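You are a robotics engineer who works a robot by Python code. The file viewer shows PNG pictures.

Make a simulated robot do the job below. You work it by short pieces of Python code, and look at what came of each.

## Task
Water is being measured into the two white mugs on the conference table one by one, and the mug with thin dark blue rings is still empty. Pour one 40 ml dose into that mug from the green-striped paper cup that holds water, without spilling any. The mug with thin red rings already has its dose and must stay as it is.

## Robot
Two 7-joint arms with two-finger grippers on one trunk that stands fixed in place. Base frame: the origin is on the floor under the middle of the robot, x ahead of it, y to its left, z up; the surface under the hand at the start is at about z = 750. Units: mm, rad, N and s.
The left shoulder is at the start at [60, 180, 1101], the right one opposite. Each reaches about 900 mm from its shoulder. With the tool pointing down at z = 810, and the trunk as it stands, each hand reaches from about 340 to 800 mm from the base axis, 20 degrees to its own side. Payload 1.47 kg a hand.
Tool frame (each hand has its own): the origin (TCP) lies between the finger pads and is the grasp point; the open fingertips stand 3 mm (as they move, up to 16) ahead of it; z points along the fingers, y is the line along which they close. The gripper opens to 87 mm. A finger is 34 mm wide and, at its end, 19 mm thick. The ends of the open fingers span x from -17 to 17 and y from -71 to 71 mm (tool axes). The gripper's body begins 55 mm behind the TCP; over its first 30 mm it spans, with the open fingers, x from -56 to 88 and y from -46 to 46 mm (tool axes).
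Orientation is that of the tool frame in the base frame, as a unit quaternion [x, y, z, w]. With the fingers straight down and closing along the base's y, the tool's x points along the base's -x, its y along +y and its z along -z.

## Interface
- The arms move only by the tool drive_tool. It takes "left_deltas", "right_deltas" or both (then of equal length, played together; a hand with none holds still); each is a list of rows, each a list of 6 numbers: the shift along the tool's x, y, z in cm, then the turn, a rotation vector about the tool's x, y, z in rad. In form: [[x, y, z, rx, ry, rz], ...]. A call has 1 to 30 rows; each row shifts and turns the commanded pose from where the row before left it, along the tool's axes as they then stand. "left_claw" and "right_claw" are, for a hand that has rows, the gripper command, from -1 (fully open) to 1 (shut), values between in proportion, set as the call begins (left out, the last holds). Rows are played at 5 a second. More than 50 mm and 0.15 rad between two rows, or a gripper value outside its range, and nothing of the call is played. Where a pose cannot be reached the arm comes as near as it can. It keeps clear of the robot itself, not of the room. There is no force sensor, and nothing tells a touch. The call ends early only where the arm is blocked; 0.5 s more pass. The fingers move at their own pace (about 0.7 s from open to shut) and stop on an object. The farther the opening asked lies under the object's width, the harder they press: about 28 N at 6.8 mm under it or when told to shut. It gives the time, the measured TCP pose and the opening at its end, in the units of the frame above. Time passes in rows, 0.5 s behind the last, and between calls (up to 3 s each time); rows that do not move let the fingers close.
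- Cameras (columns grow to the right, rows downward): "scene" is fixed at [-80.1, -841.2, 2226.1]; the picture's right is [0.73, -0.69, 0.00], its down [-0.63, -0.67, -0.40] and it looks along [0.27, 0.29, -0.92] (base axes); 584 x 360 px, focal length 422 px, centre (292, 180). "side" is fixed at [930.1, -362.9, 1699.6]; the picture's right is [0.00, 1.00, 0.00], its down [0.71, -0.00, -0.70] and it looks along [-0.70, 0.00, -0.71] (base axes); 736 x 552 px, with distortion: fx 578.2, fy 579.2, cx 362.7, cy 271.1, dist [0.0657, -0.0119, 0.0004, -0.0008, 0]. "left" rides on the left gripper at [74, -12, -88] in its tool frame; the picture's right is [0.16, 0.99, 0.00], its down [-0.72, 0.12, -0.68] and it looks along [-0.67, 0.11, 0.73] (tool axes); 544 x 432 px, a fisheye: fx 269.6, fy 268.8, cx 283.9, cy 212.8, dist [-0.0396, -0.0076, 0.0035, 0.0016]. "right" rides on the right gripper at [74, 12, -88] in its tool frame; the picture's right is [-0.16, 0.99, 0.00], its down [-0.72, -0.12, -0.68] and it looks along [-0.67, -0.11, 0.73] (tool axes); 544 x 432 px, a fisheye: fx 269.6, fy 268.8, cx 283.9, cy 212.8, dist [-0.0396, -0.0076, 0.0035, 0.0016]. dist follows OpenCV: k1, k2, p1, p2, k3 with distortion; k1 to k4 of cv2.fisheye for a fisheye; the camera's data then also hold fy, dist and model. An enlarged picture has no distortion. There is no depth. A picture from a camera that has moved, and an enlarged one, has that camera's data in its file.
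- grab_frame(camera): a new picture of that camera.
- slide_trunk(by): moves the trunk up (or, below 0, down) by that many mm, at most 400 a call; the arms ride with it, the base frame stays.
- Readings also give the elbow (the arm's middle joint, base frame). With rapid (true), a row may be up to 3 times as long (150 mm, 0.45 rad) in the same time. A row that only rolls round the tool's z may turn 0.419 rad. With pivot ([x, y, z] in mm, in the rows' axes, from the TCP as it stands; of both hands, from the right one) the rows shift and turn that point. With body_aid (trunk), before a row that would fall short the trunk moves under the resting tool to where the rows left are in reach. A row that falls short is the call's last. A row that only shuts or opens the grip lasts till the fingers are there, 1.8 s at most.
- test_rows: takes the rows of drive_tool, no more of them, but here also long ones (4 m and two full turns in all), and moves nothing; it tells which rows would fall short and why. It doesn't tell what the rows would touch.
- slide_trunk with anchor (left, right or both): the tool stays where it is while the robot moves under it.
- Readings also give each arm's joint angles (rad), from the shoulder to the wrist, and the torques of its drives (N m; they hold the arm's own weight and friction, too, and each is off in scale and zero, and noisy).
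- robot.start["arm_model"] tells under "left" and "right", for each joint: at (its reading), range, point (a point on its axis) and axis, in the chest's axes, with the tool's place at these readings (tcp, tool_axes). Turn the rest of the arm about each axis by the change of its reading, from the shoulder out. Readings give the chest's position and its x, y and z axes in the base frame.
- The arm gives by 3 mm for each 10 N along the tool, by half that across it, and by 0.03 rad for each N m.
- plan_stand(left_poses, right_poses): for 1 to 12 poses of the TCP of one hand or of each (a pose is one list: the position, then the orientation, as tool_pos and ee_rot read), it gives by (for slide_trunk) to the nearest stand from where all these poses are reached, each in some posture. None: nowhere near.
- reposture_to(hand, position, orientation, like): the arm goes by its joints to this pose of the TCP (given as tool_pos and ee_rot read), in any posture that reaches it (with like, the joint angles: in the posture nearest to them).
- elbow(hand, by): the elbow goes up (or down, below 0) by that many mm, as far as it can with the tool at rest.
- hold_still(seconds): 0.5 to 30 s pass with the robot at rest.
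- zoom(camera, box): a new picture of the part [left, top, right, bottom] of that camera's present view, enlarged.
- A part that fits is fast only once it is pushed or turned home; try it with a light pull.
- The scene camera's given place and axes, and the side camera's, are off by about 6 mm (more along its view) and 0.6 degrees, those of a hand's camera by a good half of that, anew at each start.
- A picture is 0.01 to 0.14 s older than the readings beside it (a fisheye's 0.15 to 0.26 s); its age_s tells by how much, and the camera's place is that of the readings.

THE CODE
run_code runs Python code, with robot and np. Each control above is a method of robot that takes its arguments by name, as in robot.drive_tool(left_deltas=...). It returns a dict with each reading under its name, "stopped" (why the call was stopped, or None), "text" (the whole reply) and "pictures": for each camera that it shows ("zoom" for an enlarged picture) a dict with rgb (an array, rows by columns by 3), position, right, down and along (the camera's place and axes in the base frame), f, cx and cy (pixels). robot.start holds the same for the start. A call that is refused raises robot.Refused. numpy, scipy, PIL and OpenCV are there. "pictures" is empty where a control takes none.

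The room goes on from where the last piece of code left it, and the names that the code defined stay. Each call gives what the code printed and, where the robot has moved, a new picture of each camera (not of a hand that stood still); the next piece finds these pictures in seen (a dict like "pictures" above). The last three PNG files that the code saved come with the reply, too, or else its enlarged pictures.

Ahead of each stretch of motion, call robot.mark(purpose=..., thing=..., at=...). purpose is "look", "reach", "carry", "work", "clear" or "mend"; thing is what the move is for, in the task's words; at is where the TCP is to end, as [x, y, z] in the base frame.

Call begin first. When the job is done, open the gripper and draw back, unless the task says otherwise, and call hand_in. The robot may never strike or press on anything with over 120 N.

Request:
begin()

```text
The code runs in /workdir/runs/start0.
time: 0.0
left_tool_pos: [559.9, -17.8, 1090.2]
left_ee_rot: [0.0, 1.0, 0.0, 0.0]
left_grip_width: 86.8
left_joint angles: [-0.52, 0.679, -0.089, 1.485, -0.283, 1.148, 0.585]
left_joint torques: [-7.37, -17.96, 2.29, -6.97, -0.09, 0.08, 0.0]
left_elbow: [286.7, 151.6, 1385.8]
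right_tool_pos: [68.3, -582.7, 1132.8]
right_ee_rot: [0.0, 1.0, 0.0, 0.0]
right_grip_width: 87.0
right_joint angles: [1.328, -0.208, -0.176, 1.93, -0.066, 1.068, -1.485]
right_joint torques: [0.56, -14.49, 0.63, -7.75, -0.1, -0.06, -0.03]
right_elbow: [45.3, -268.8, 1453.1]
trunk travel left (down, up): [-100.0, 130.0]
chest position: [30.3, 0.4, 1100.2]
chest axes: [[1.0, 0.0, 0.0], [0.0, 1.0, 0.0], [0.0, 0.0, 1.0]]
at 0 s; pictures: scene, right, left, side
```

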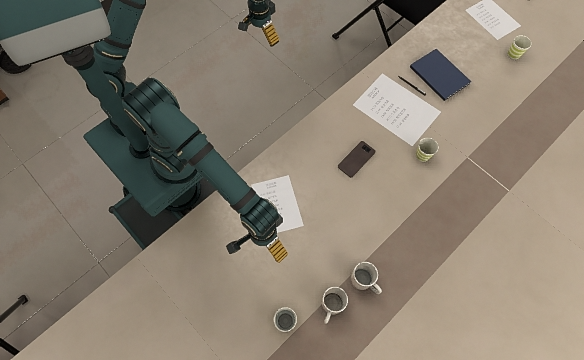

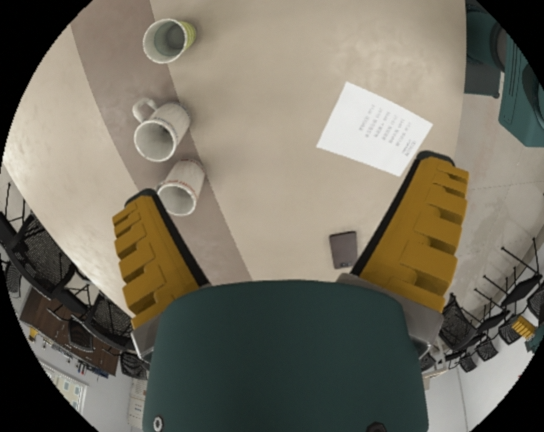

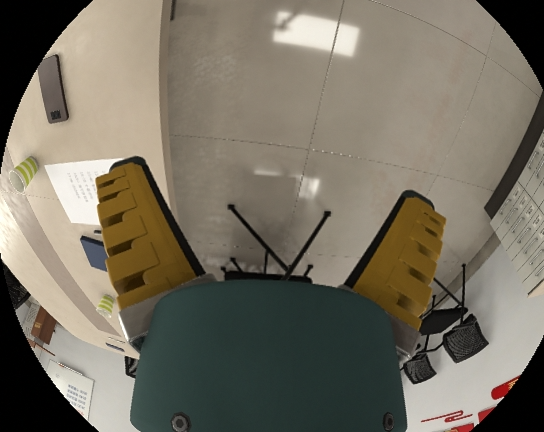

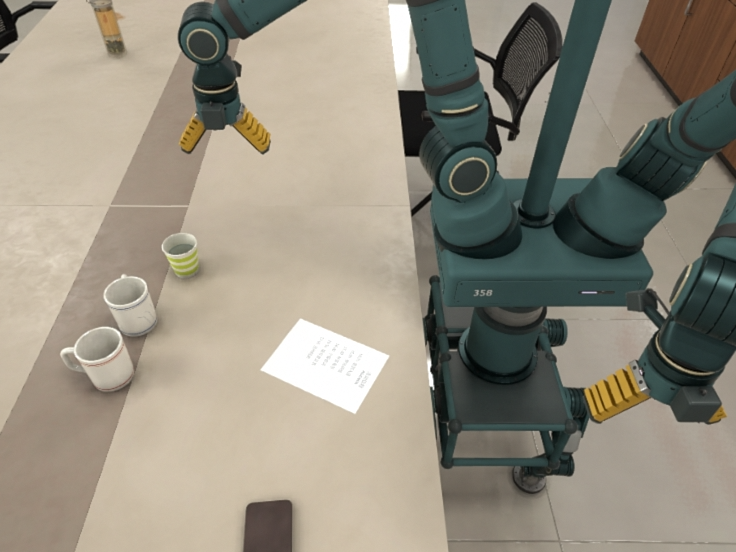

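```python
import json, cv2
from PIL import Image
print({k:(v if k not in('pictures',) else None) for k,v in robot.start.items()})
for k,p in robot.start['pictures'].items():
    print(k,{a:(b if a!='rgb' else b.shape) for a,b in p.items()})
z1=robot.zoom(camera='side',box=[40,215,240,405])
z2=robot.zoom(camera='scene',box=[260,245,400,350])
z3=robot.zoom(camera='right',box=[100,5,260,230])
for z in (z1,z2,z3):
    print({a:(b if a!='rgb' else b.shape) for a,b in z['pictures']['zoom'].items()})
```

```text
{'stopped': None, 'text': 'time: 0.0\nleft_tool_pos: [559.9, -17.8, 1090.2]\nleft_ee_rot: [0.0, 1.0, 0.0, 0.0]\nleft_grip_width: 86.8\nleft_joint angles: [-0.52, 0.679, -0.089, 1.485, -0.283, 1.148, 0.585]\nleft_joint torques: [-7.37, -17.96, 2.29, -6.97, -0.09, 0.08, 0.0]\nleft_elbow: [286.7, 151.6, 1385.8]\nright_tool_pos: [68.3, -582.7, 1132.8]\nright_ee_rot: [0.0, 1.0, 0.0, 0.0]\nright_grip_width: 87.0\nright_joint angles: [1.328, -0.208, -0.176, 1.93, -0.066, 1.068, -1.485]\nright_joint torques: [0.56, -14.49, 0.63, -7.75, -0.1, -0.06, -0.03]\nright_elbow: [45.3, -268.8, 1453.1]\ntrunk travel left (down, up): [-100.0, 130.0]\nchest position: [30.3, 0.4, 1100.2]\nchest axes: [[1.0, 0.0, 0.0], [0.0, 1.0, 0.0], [0.0, 0.0, 1.0]]', 'time': 0.0, 'left_tool_pos': [559.9, -17.8, 1090.2], 'left_ee_rot': [0.0, 1.0, 0.0, 0.0], 'left_grip_width': 86.8, 'left_joint angles': [-0.52, 0.679, -0.089, 1.485, -0.283, 1.148, 0.585], 'left_joint torques': [-7.37, -17.96, 2.29, -6.97, -0.09, 0.08, 0.0], 'left_elbow': [286.7, 151.6, 1385.8], 'right_tool_pos': [68.3, -582.7, 1132.8], 'right_ee_rot': [0.0, 1.0, 0.0, 0.0], 'right_grip_width': 87.0, 'right_joint angles': [1.328, -0.208, -0.176, 1.93, -0.066, 1.068, -1.485], 'right_joint torques': [0.56, -14.49, 0.63, -7.75, -0.1, -0.06, -0.03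], 'right_elbow': [45.3, -268.8, 1453.1], 'trunk travel left (down, up)': [-100.0, 130.0], 'chest position': [30.3, 0.4, 1100.2], 'chest axes': [[1.0, 0.0, 0.0], [0.0, 1.0, 0.0], [0.0, 0.0, 1.0]], 'pictures': None, 'arm_model': {'left': {'at': [-0.52046, 0.67911, -0.08971, 1.48528, -0.28362, 1.14895, 0.58538], 'range': [[-2.25147, 2.25147], [-1.46608, 2.05949], [-2.56563, 2.56563], [0.03491, 2.56563], [-2.86234, 2.86234], [-2.00713, 2.00713], [-3.00197, 3.00197]], 'point': [[30.0, 122.9, -155.6], [30.0, 179.7, 0.0], [89.5, 176.8, 91.5], [255.3, 151.1, 287.0], [355.2, 97.5, 275.9], [529.0, -17.6, 182.5], [529.0, -17.6, 112.5]], 'axis': [[0.0, 0.3429, 0.9394], [0.4973, 0.815, -0.2975], [-0.545, 0.0266, -0.838], [0.4348, 0.8636, -0.2553], [-0.7609, 0.504, 0.4088], [0.5522, 0.8337, 0.0], [-0.0006, 0.0004, 1.0]], 'slides': [False, False, False, False, False, False, False], 'tcp': [529.1, -17.7, -9.9], 'tool_axes': [[-1.0, -0.0004, -0.0006], [-0.0004, 1.0, -0.0004], [0.0006, -0.0004, -1.0]]}, 'right': {'at': [1.32872, -0.20787, -0.17593, 1.92964, -0.06615, 1.06779, -1.4858], 'range': [[-2.25147, 2.25147], [-1.46608, 2.05949], [-2.56563, 2.56563], [0.03491, 2.56563], [-2.86234, 2.86234], [-2.00713, 2.00713], [-3.00197, 3.00197]], 'point': [[30.0, -122.9, -155.6], [30.0, -179.7, 0.0], [24.6, -195.8, 107.9], [14.3, -270.4, 354.2], [21.3, -382.5, 335.2], [38.4, -581.9, 225.0], [38.3, -581.9, 155.0]], 'axis': [[0.0, 0.3429, -0.9394], [0.9709, 0.2252, 0.0822], [-0.0495, -0.1474, 0.9879], [0.9969, 0.053, 0.0578], [0.0744, -0.873, -0.482], [0.9964, 0.085, -0.0001], [0.0, -0.0001, -1.0]], 'slides': [False, False, False, False, False, False, False], 'tcp': [38.3, -581.9, 32.6], 'tool_axes': [[-1.0, 0.0, 0.0], [0.0, 1.0, -0.0001], [0.0, -0.0001, -1.0]]}}}
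scene {'position': array([ -80.1, -841.2, 2226.1]), 'right': array([ 0.7282, -0.6854,  0.    ]), 'down': array([-0.6285, -0.6677, -0.3991]), 'along': array([ 0.2735,  0.2906, -0.9169]), 'f': 421.8, 'cx': 292.0, 'cy': 180.0, 'age_s': 0.075, 'rgb': (360, 584, 3)}
right {'position': array([  -7. , -569.3, 1220.2]), 'right': array([ 1.566e-01,  9.876e-01, -7.000e-04]), 'down': array([ 0.7245, -0.1144,  0.6797]), 'along': array([ 0.6712, -0.1069, -0.7335]), 'f': 269.6, 'cx': 283.9, 'cy': 212.8, 'fy': 268.8, 'dist': array([-0.0396, -0.0076,  0.0035,  0.0016]), 'model': 'fisheye', 'age_s': 0.232, 'rgb': (432, 544, 3)}
left {'position': array([ 484.6,  -28.2, 1177.9]), 'right': array([-1.575e-01,  9.875e-01,  9.000e-04]), 'down': array([0.7219, 0.1145, 0.6824]), 'along': array([ 0.6738,  0.108 , -0.7309]), 'f': 269.6, 'cx': 283.9, 'cy': 212.8, 'fy': 268.8, 'dist': array([-0.0396, -0.0076,  0.0035,  0.0016]), 'model': 'fisheye', 'age_s': 0.251, 'rgb': (432, 544, 3)}
side {'position': array([ 930.1, -362.9, 1699.6]), 'right': array([0.0033, 1.    , 0.    ]), 'down': array([ 0.7131, -0.0024, -0.7011]), 'along': array([-0.7011,  0.0023, -0.7131]), 'f': 578.2, 'cx': 362.7, 'cy': 271.1, 'fy': 579.2, 'dist': array([ 0.0657, -0.0119,  0.0004, -0.0008,  0.    ]), 'model': 'radial', 'age_s': 0.084, 'rgb': (552, 736, 3)}
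{'position': array([ 930.1, -362.9, 1699.6]), 'right': array([0.0033, 1.    , 0.    ]), 'down': array([ 0.7131, -0.0024, -0.7011]), 'along': array([-0.7011,  0.0023, -0.7131]), 'f': 1687.9, 'cx': 1007.3, 'cy': 162.9, 'age_s': 0.084, 'rgb': (550, 736, 3)}
{'position': array([ -80.1, -841.2, 2226.1]), 'right': array([ 0.7282, -0.6854,  0.    ]), 'down': array([-0.6285, -0.6677, -0.3991]), 'along': array([ 0.2735,  0.2906, -0.9169]), 'f': 1446.3, 'cx': 161.7, 'cy': -222.9, 'age_s': 0.075, 'rgb': (360, 584, 3)}
{'position': array([  -7. , -569.3, 1220.2]), 'right': array([ 1.566e-01,  9.876e-01, -7.000e-04]), 'down': array([ 0.7245, -0.1144,  0.6797]), 'along': array([ 0.6712, -0.1069, -0.7335]), 'f': 364.5, 'cx': 515.4, 'cy': 515.3, 'age_s': 0.232, 'rgb': (544, 544, 3)}
at 0 s; pictures: 002_zoom.png, 003_zoom.png, 004_zoom.png
```

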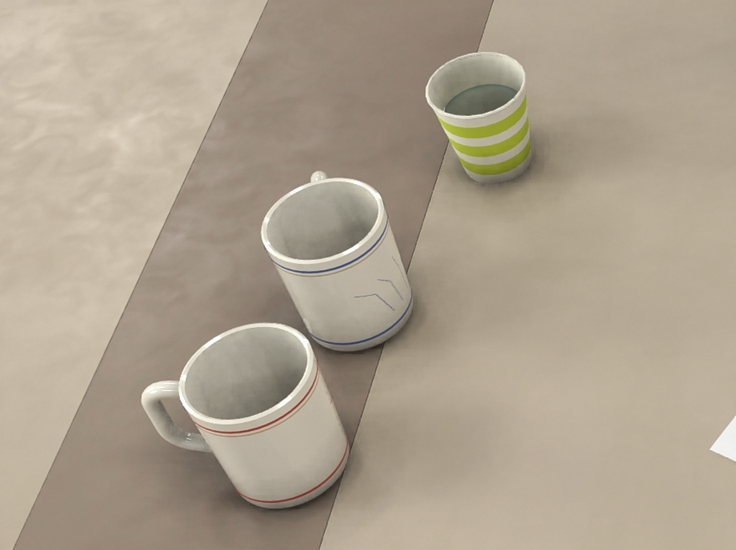

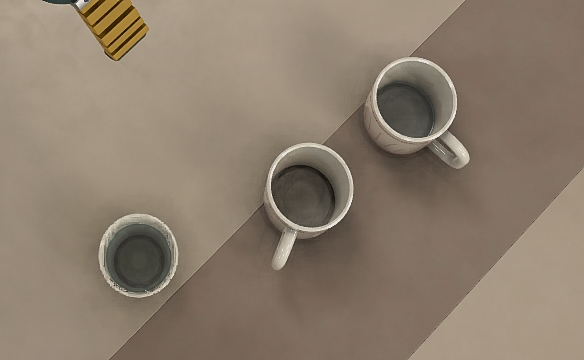

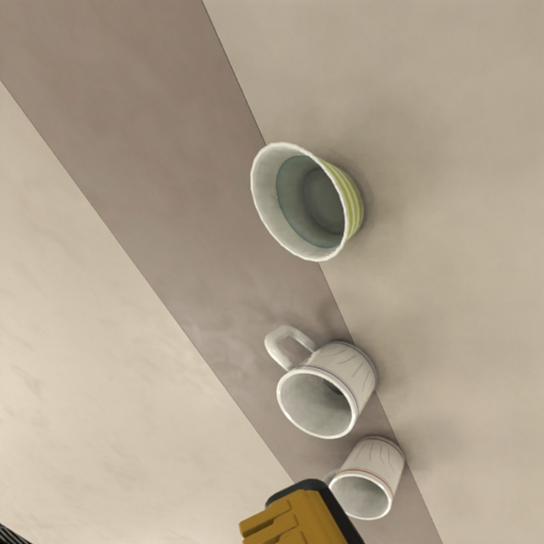

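```python
def zoom(cam,box,name=None):
    z=robot.zoom(camera=cam,box=box)['pictures']['zoom']
    if name: Image.fromarray(z['rgb']).save(name)
    return z
Z={}
Z['s_cup']=zoom('side',[135,215,235,290],'s_cup.png')
Z['c_cup']=zoom('scene',[260,303,310,337],'c_cup.png')
Z['r_cup']=zoom('right',[135,8,205,78],'r_cup.png')
for k,z in Z.items(): print(k,z['f'],z['cx'],z['cy'],z['rgb'].shape)
```

```text
s_cup 4270.2 1669.2 411.7 (550, 736, 3)
c_cup 4466.4 366.1 -1302.4 (360, 584, 3)
r_cup 860.5 793.8 1040.4 (544, 544, 3)
at 0 s; pictures: s_cup.png, c_cup.png, r_cup.png
```

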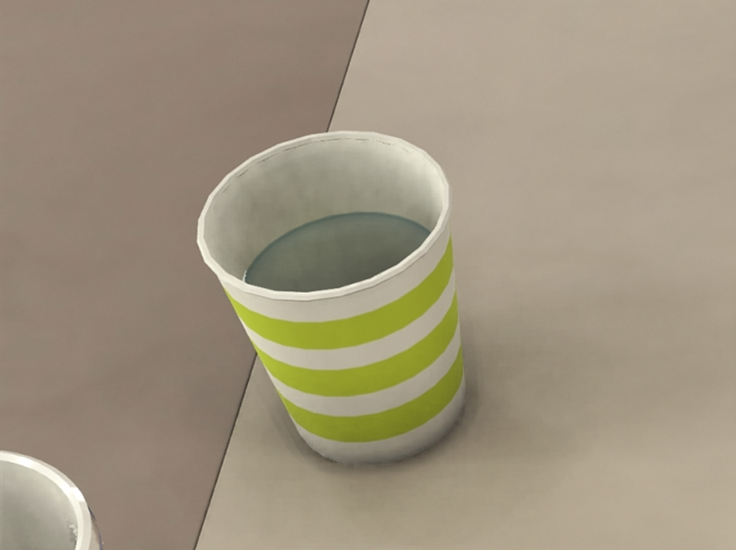

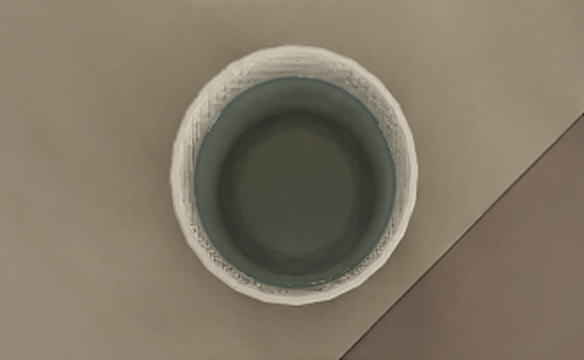

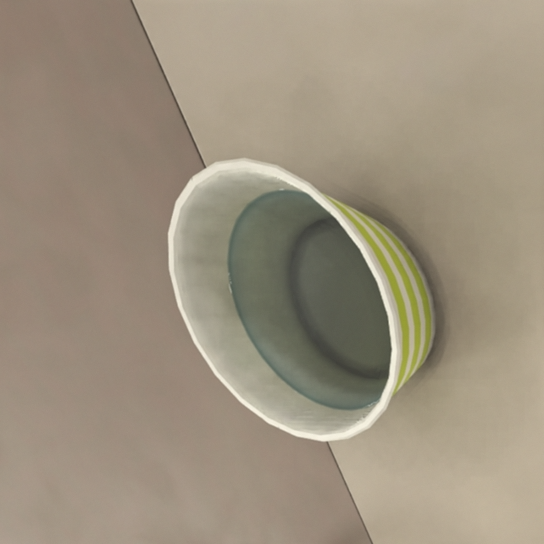

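```python
Z['s_mugs']=zoom('side',[45,268,185,400],'s_mugs.png')
Z['c_blue']=zoom('scene',[306,283,366,326],'c_blue.png')
Z['c_red']=zoom('scene',[338,257,398,297],'c_red.png')
for k,z in Z.items(): print(k,z['f'],z['cx'],z['cy'],z['rgb'].shape)
```

```text
s_cup 4270.2 1669.2 411.7 (550, 736, 3)
c_cup 4466.4 366.1 -1302.4 (360, 584, 3)
r_cup 860.5 793.8 1040.4 (544, 544, 3)
s_mugs 2439.8 1396.5 12.9 (550, 736, 3)
c_blue 3531.6 -76.4 -862.3 (360, 584, 3)
c_red 3796.4 -392.0 -693.0 (360, 584, 3)
at 0 s; pictures: s_mugs.png, c_blue.png, c_red.png
```

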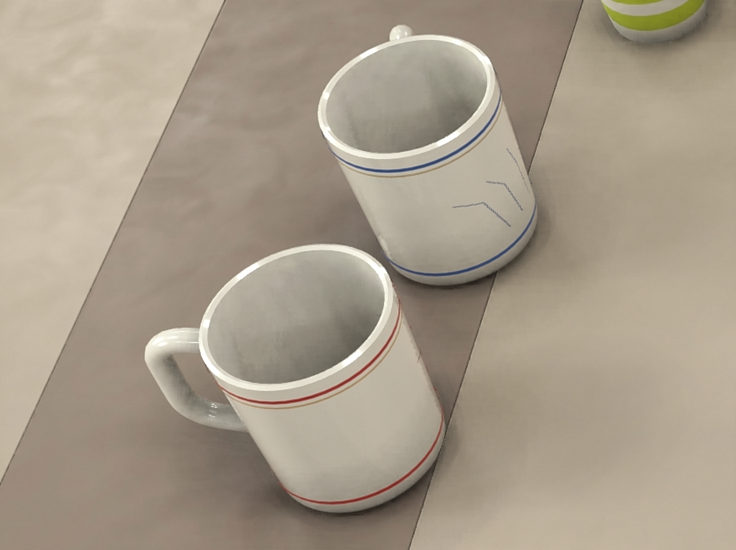

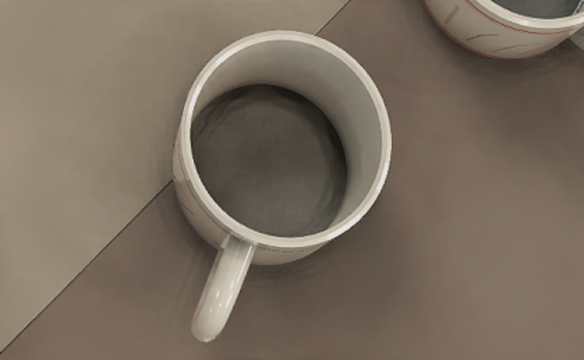

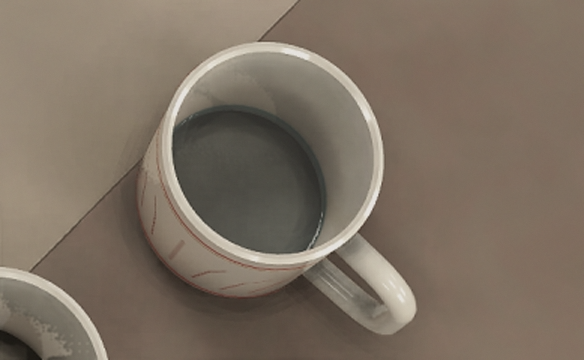

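```python
a=zoom('scene',[400,132,456,168],'far1.png')
b=zoom('scene',[492,30,548,66],'far2.png')
c=zoom('right',[115,85,225,225],'r_mugs.png'); Z['r_mugs']=c
```

```text
at 0 s; pictures: far1.png, far2.png, r_mugs.png
```

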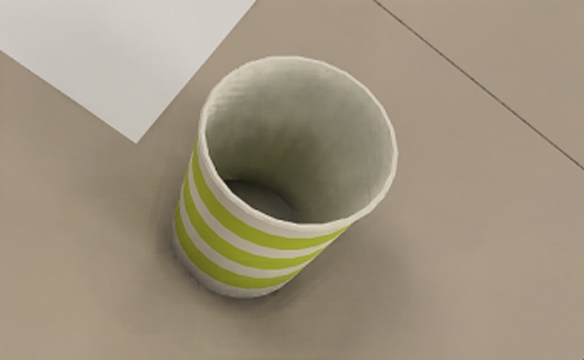

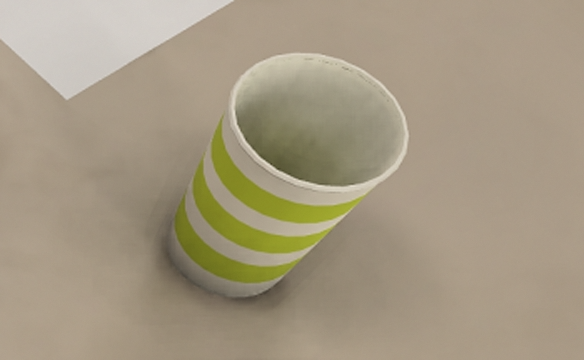

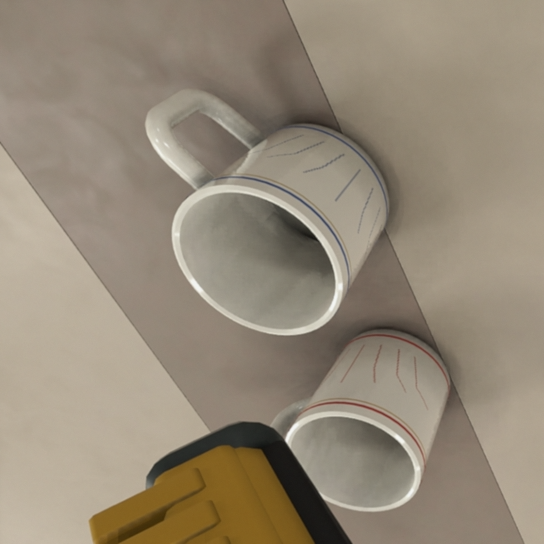

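```python
from scipy.optimize import least_squares
from scipy.spatial.transform import Rotation as Rot
from scipy import ndimage as ndi
def proj(z,P):
    P=np.atleast_2d(P)-z['position']
    d=P@z['along']
    return np.stack([z['cx']+z['f']*(P@z['right'])/d, z['cy']+z['f']*(P@z['down'])/d],-1)
def ray(z,u,v):
    d=z['along']+z['right']*(u-z['cx'])/z['f']+z['down']*(v-z['cy'])/z['f']
    return d/np.linalg.norm(d)
def onz(z,u,v,h):
    d=ray(z,u,v); return z['position']+d*(h-z['position'][2])/d[2]
def tri(obs):
    A=np.zeros((3,3));b=np.zeros(3)
    for z,u,v in obs:
        d=ray(z,u,v);M=np.eye(3)-np.outer(d,d);A+=M;b+=M@z['position']
    P=np.linalg.solve(A,b)
    return P,[np.linalg.norm(np.cross(P-z['position'],ray(z,u,v))) for z,u,v in obs]
print('cup',tri([(Z['s_cup'],324,215),(Z['c_cup'],294,174),(Z['r_cup'],285,298)]))
print('blue',tri([(Z['s_mugs'],409,97),(Z['c_blue'],286,139),(Z['r_mugs'],259,259)]))
print('red',tri([(Z['s_mugs'],298,317),(Z['c_red'],274,153),(Z['r_mugs'],354,461)]))
for k in ['s_cup','c_cup','r_cup']:
    im=Z[k]['rgb']
    Image.fromarray(im).resize((im.shape[1]*2,im.shape[0]*2),Image.BICUBIC).save(k+'2.png')
```

```text
cup (array([ -11.33898244, -745.84451203,  833.71910087]), [np.float64(16.08253362683518), np.float64(12.411015262263714), np.float64(9.72645462618128)])
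blue (array([ 145.05794413, -812.59874796,  848.95831444]), [np.float64(14.574125116551388), np.float64(12.947553655935986), np.float64(7.979257171887129)])
red (array([ 276.2797893 , -824.28675992,  848.89091085]), [np.float64(14.142827190947875), np.float64(12.667402378426521), np.float64(7.074849549608205)])
at 0 s; pictures: s_cup2.png, c_cup2.png, r_cup2.png
```

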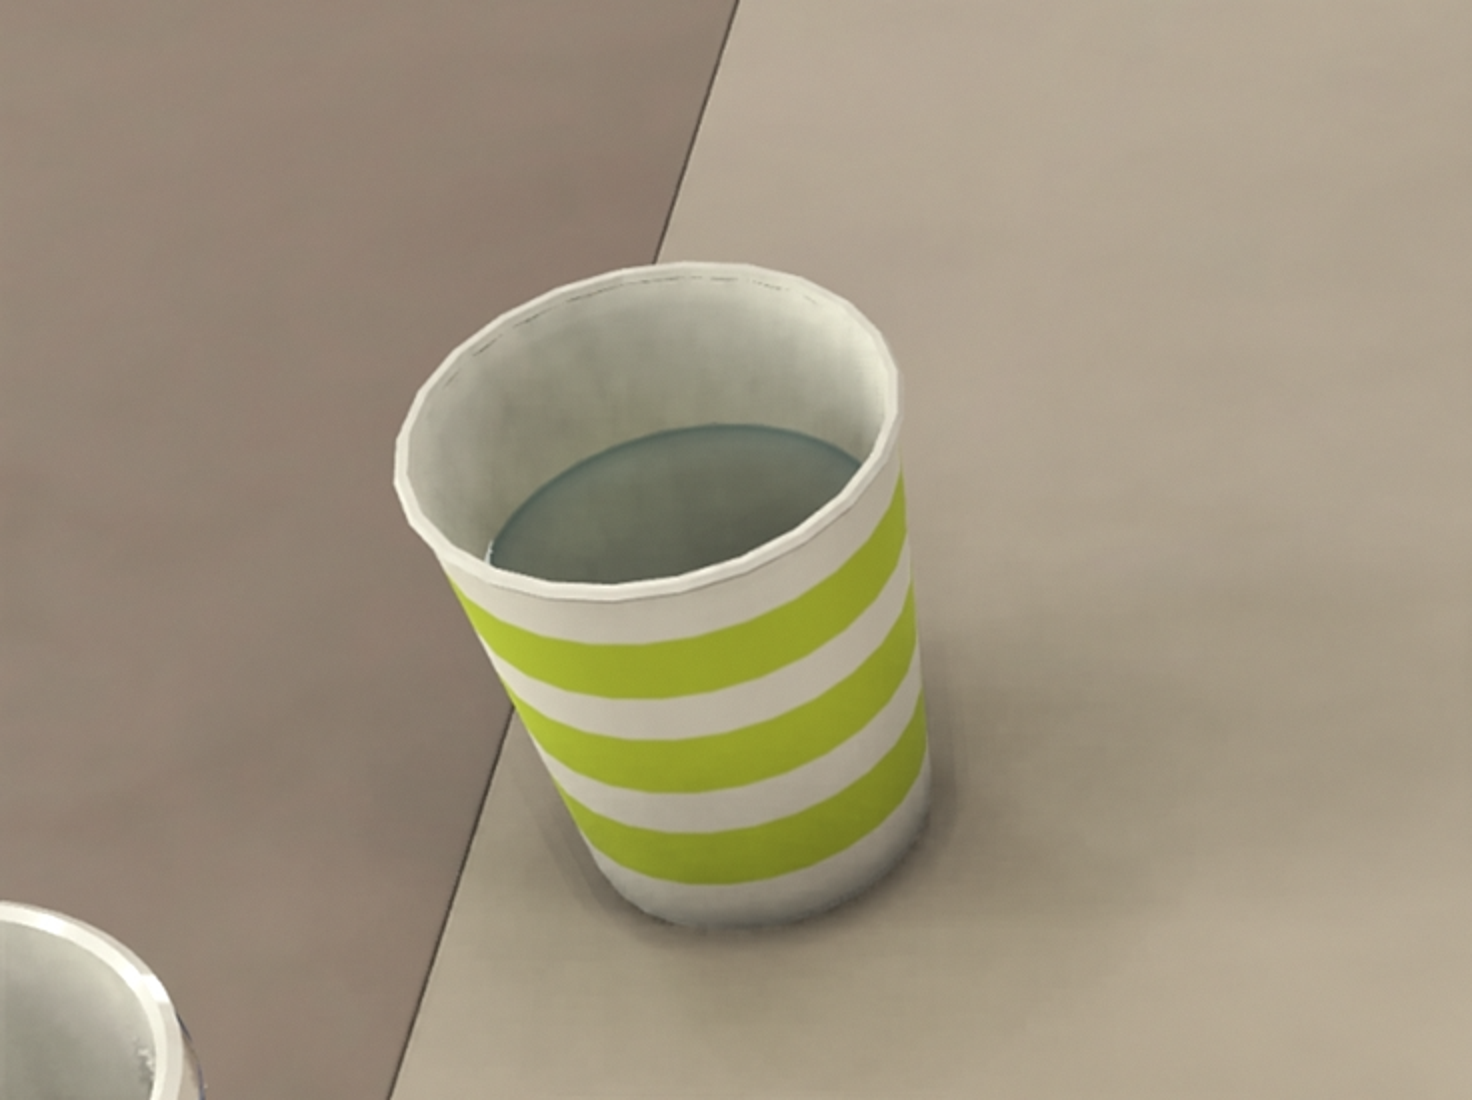

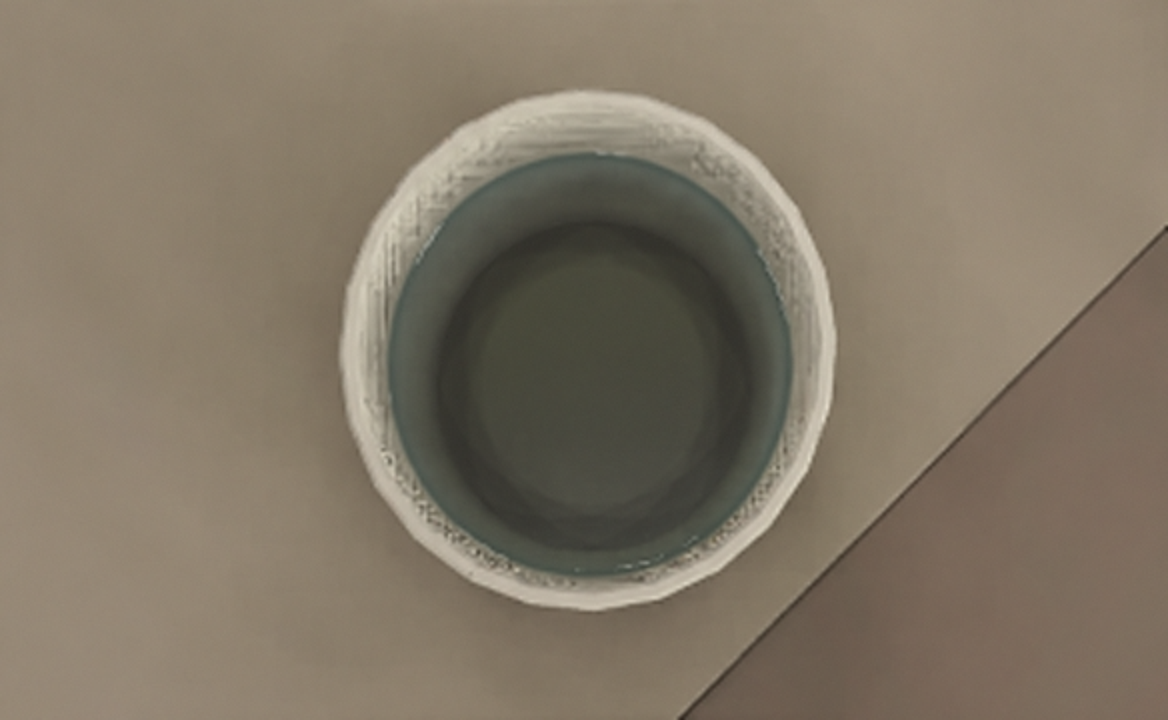

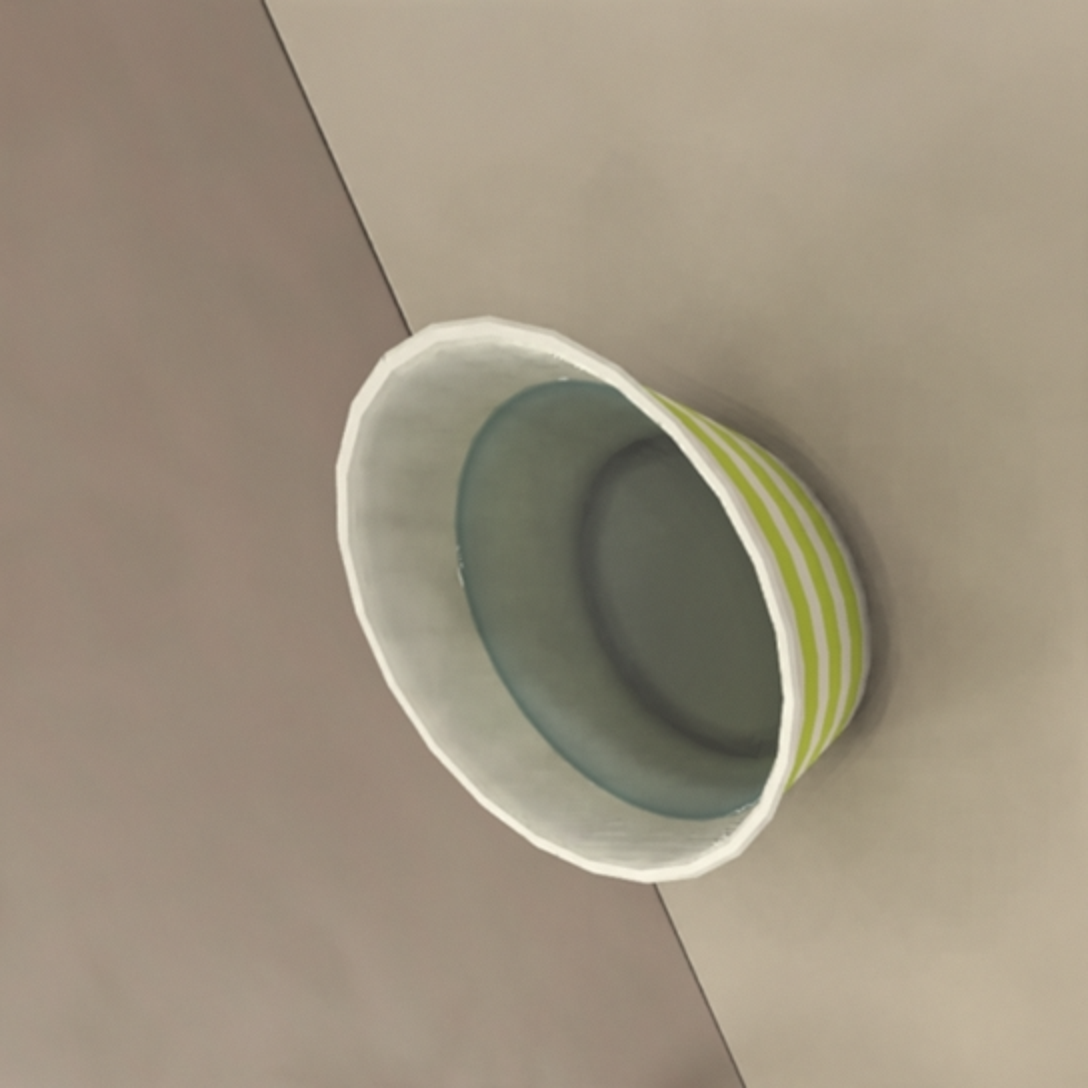

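```python
Z['s_pap']=zoom('side',[250,305,400,425],'s_pap.png')
Z['c_pap']=zoom('scene',[225,165,325,270],'c_pap.png')
Z['r_pap']=zoom('right',[305,65,445,190],'r_pap.png')
```

```text
at 0 s; pictures: s_pap.png, c_pap.png, r_pap.png
```

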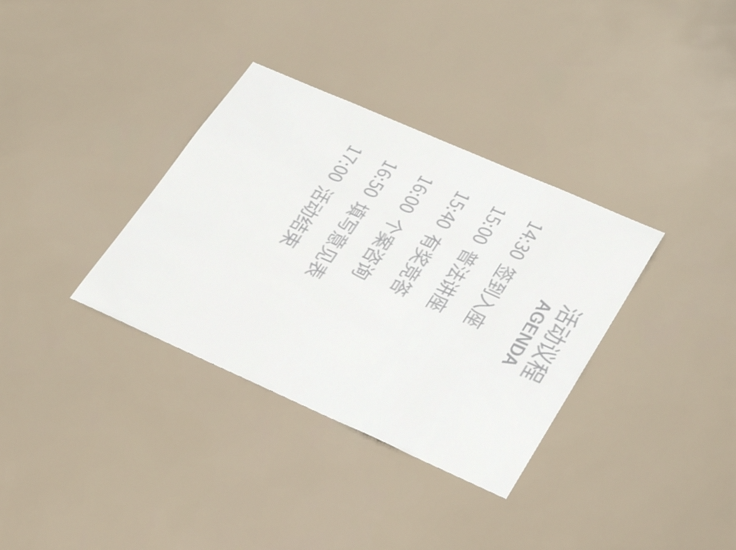

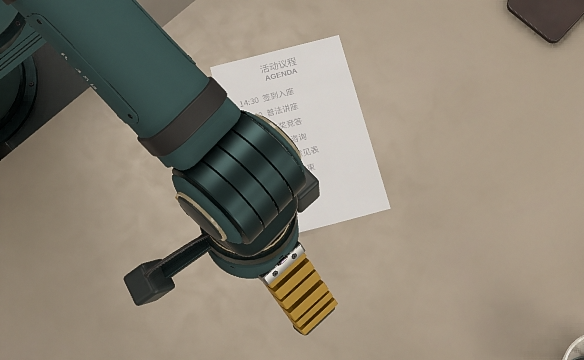

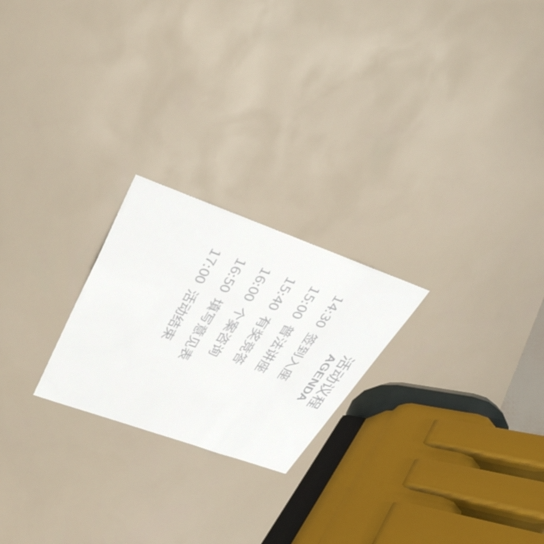

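```python
Z['s_grip']=zoom('side',[165,80,285,170],'s_grip.png')
Z['s_lgrip']=zoom('side',[575,335,736,450],'s_lgrip.png')
Z['c_lgrip']=zoom('scene',[230,0,310,52],'c_lgrip.png')
```

```text
at 0 s; pictures: s_grip.png, s_lgrip.png, c_lgrip.png
```

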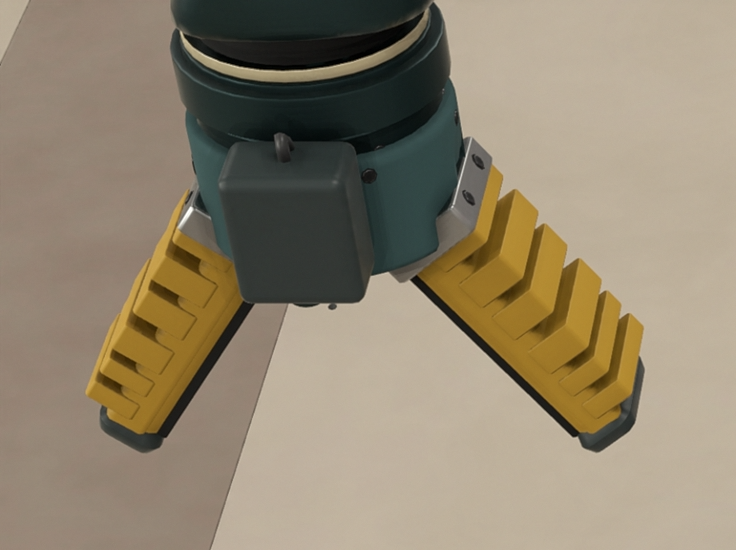

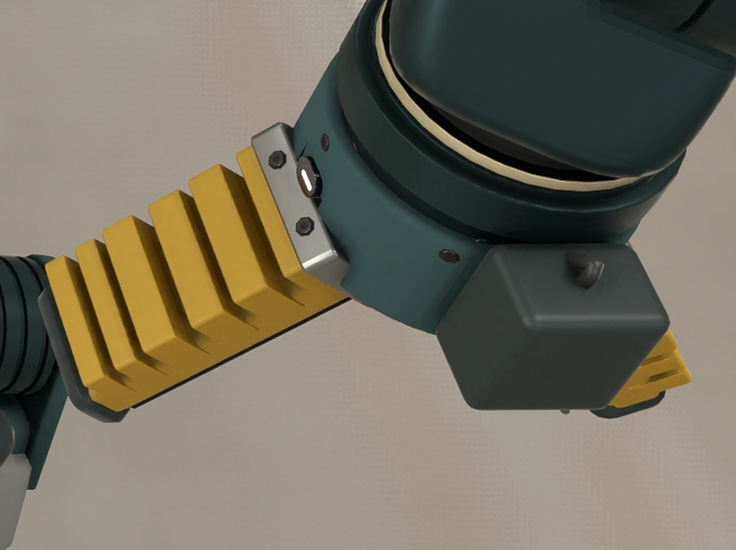

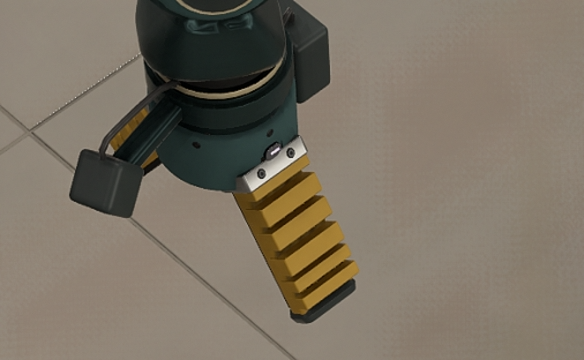

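```python
Z['c_grip']=zoom('scene',[245,225,305,265],'c_grip.png')
Z['c_phone']=zoom('scene',[325,135,390,183],'c_phone.png')
Z['s_phone']=zoom('side',[225,490,315,552],'s_phone.png')
```

```text
at 0 s; pictures: c_grip.png, c_phone.png, s_phone.png
```

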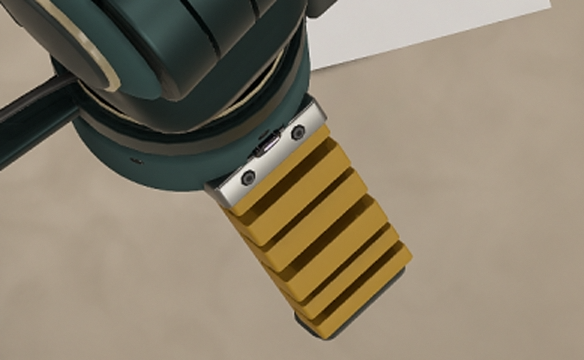

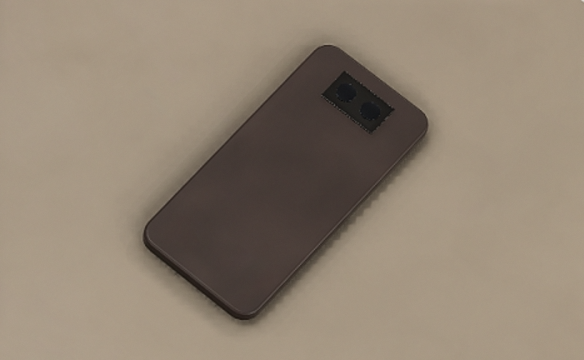

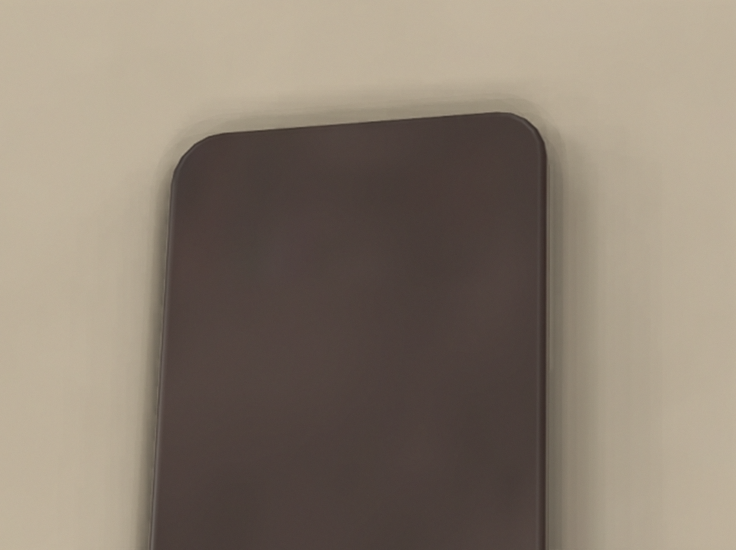

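```python
Z['r_phone']=zoom('right',[315,222,371,278],'r_phone.png')
Z['r_f1']=zoom('right',[95,175,235,345],'r_f1.png')
Z['r_f2']=zoom('right',[330,140,480,340],'r_f2.png')
```

```text
at 0 s; pictures: r_phone.png, r_f1.png, r_f2.png
```

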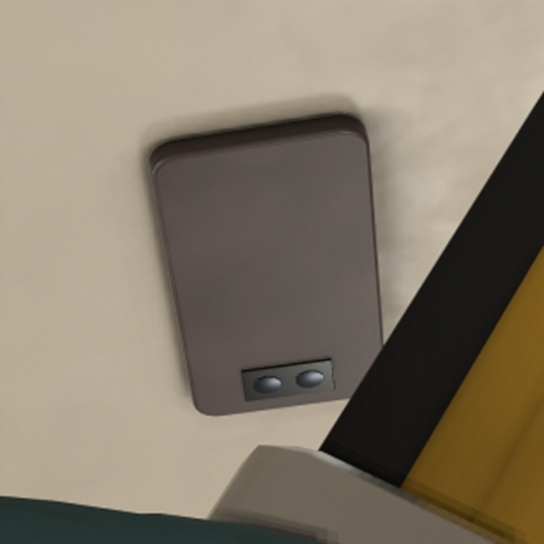

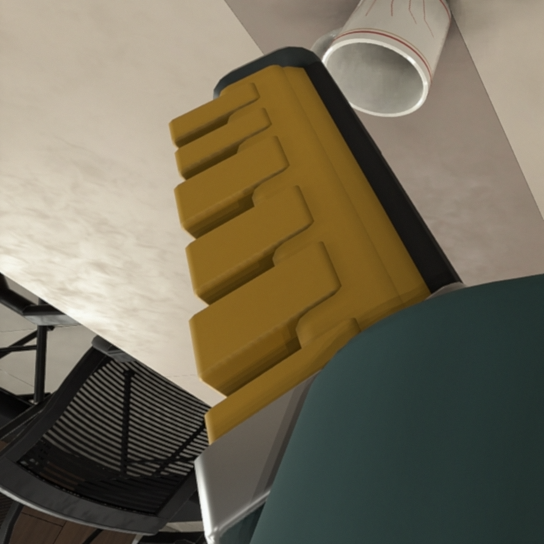

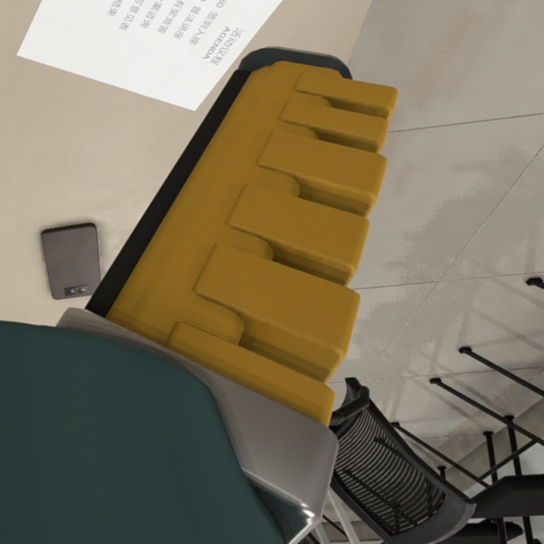

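```python
def circ(c,r,n=72,a0=0,a1=360,R=None):
    a=np.radians(np.linspace(a0,a1,n,endpoint=False))
    P=np.stack([r*np.cos(a),r*np.sin(a),0*a],-1)
    if R is not None: P=P@R.T
    return np.array(c)+P
def gray(z): return z['rgb'].astype(float)@np.array([.3,.5,.2])
def edges(z,uv,w=6,sign=-1,img=None,closed=True,thr=1.5):
    # uv closed curve; looks along the outward normal for the strongest step of this sign
    g=ndi.gaussian_filter(gray(z) if img is None else img,0.8)
    t=np.roll(uv,-1,0)-np.roll(uv,1,0)
    if not closed: t=np.gradient(uv,axis=0)
    n=np.stack([t[:,1],-t[:,0]],-1); n/=np.linalg.norm(n,axis=1)[:,None]
    if closed and np.mean(np.sum(n*(uv-uv.mean(0)),1))<0: n=-n
    s=np.arange(-w,w+.01,.25); out=[];ok=[]
    for p,m in zip(uv,n):
        q=p+s[:,None]*m
        v=ndi.map_coordinates(g,[q[:,1]-.5,q[:,0]-.5],order=3,mode='nearest')
        d=np.gradient(v,s)*sign
        i=np.argmax(d); out.append(q[i]); ok.append(d[i]>thr and 0<i<len(s)-1)
    return np.array(out),np.array(ok)
def fitcirc(z,pts,h):
    P=np.array([onz(z,u,v,h) for u,v in pts])
    f=lambda x:np.hypot(P[:,0]-x[0],P[:,1]-x[1])-x[2]
    r=least_squares(f,[P[:,0].mean(),P[:,1].mean(),35],loss='soft_l1',f_scale=.3)
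    return r.x,np.std(r.fun)
def draw(z,curves,name,k=2,pts=None,crop=None):
    im=cv2.resize(z['rgb'],None,fx=k,fy=k,interpolation=cv2.INTER_CUBIC).copy()
    cols=[(255,0,0),(0,0,255),(255,0,255),(0,255,255),(255,128,0),(0,200,0)]
    for i,c in enumerate(curves):
        for u,v in c: cv2.circle(im,(int(round((u*k-.5)*8)),int(round((v*k-.5)*8))),10,cols[i%6],-1,cv2.LINE_AA,3)
    if crop: im=im[crop[1]*k:crop[3]*k,crop[0]*k:crop[2]*k]
    if name: Image.fromarray(im).save(name)
    return im
init={('cup','s_cup'):np.array([(394,478),(415,393),(507,312),(690,261),(850,305),(899,375),(610,600),(810,538)])/2,
('cup','c_cup'):np.array([(340,350),(455,132),(580,89),(800,210),(836,350),(770,527),(595,610),(415,537)])/2,
('cup','r_cup'):np.array([(336,470),(383,355),(487,316),(612,360),(738,855),(650,883),(478,803),(352,610),(800,650)])/2,
('blue','s_mugs'):np.array([(318,117),(350,62),(430,35),(480,51),(498,82),(460,137),(385,159),(335,145)]),
('blue','c_blue'):np.array([(181,140),(285,31),(391,140),(285,247),(212,62),(360,215)]),
('blue','r_mugs'):np.array([(172,232),(230,185),(300,208),(343,280),(295,335),(215,305)]),
('red','s_mugs'):np.array([(199,340),(240,272),(330,244),(380,263),(394,297),(350,365),(270,390),(215,373)]),
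('red','c_red'):np.array([(164,145),(270,42),(384,160),(280,264),(197,73),(355,232)]),
('red','r_mugs'):np.array([(286,445),(330,412),(390,432),(422,478),(378,512),(315,490)])}
H0={'cup':834,'blue':849,'red':849}
E={};ims=[]
for (o,k),p in init.items():
    z=Z[k];x,s=fitcirc(z,p,H0[o])
    for w in (4,2.5):
        uv=proj(z,circ([x[0],x[1],H0[o]],x[2],90))
        e,ok=edges(z,uv,w=w,thr=5)
        x,s=fitcirc(z,e[ok],H0[o])
    E[o,k]=e[ok]
    print(o,k,x.round(2),round(s,2),ok.sum())
    im=draw(z,[e[ok]],None,k=2)
    lo=(e.min(0)*2-20).astype(int).clip(0);hi=(e.max(0)*2+20).astype(int)
    ims.append(cv2.resize(im[lo[1]:hi[1],lo[0]:hi[0]],(420,420)))
Image.fromarray(np.vstack([np.hstack(ims[i:i+3]) for i in (0,3,6)])).save('e.png')
```

```text
cup s_cup [  -4.99 -760.59   36.84] 0.31 86
cup c_cup [  -8.36 -733.72   36.7 ] 0.13 90
cup r_cup [ -17.14 -743.67   36.76] 0.18 80
blue s_mugs [ 147.05 -828.52   40.15] 0.23 89
blue c_blue [ 147.58 -799.49   39.86] 0.1 89
blue r_mugs [ 139.64 -811.46   40.12] 0.07 89
red s_mugs [ 277.13 -840.05   40.24] 0.18 89
red c_red [ 277.46 -811.1    39.91] 0.07 90
red r_mugs [ 269.88 -822.38   40.07] 0.21 74
at 0 s; pictures: e.png
```

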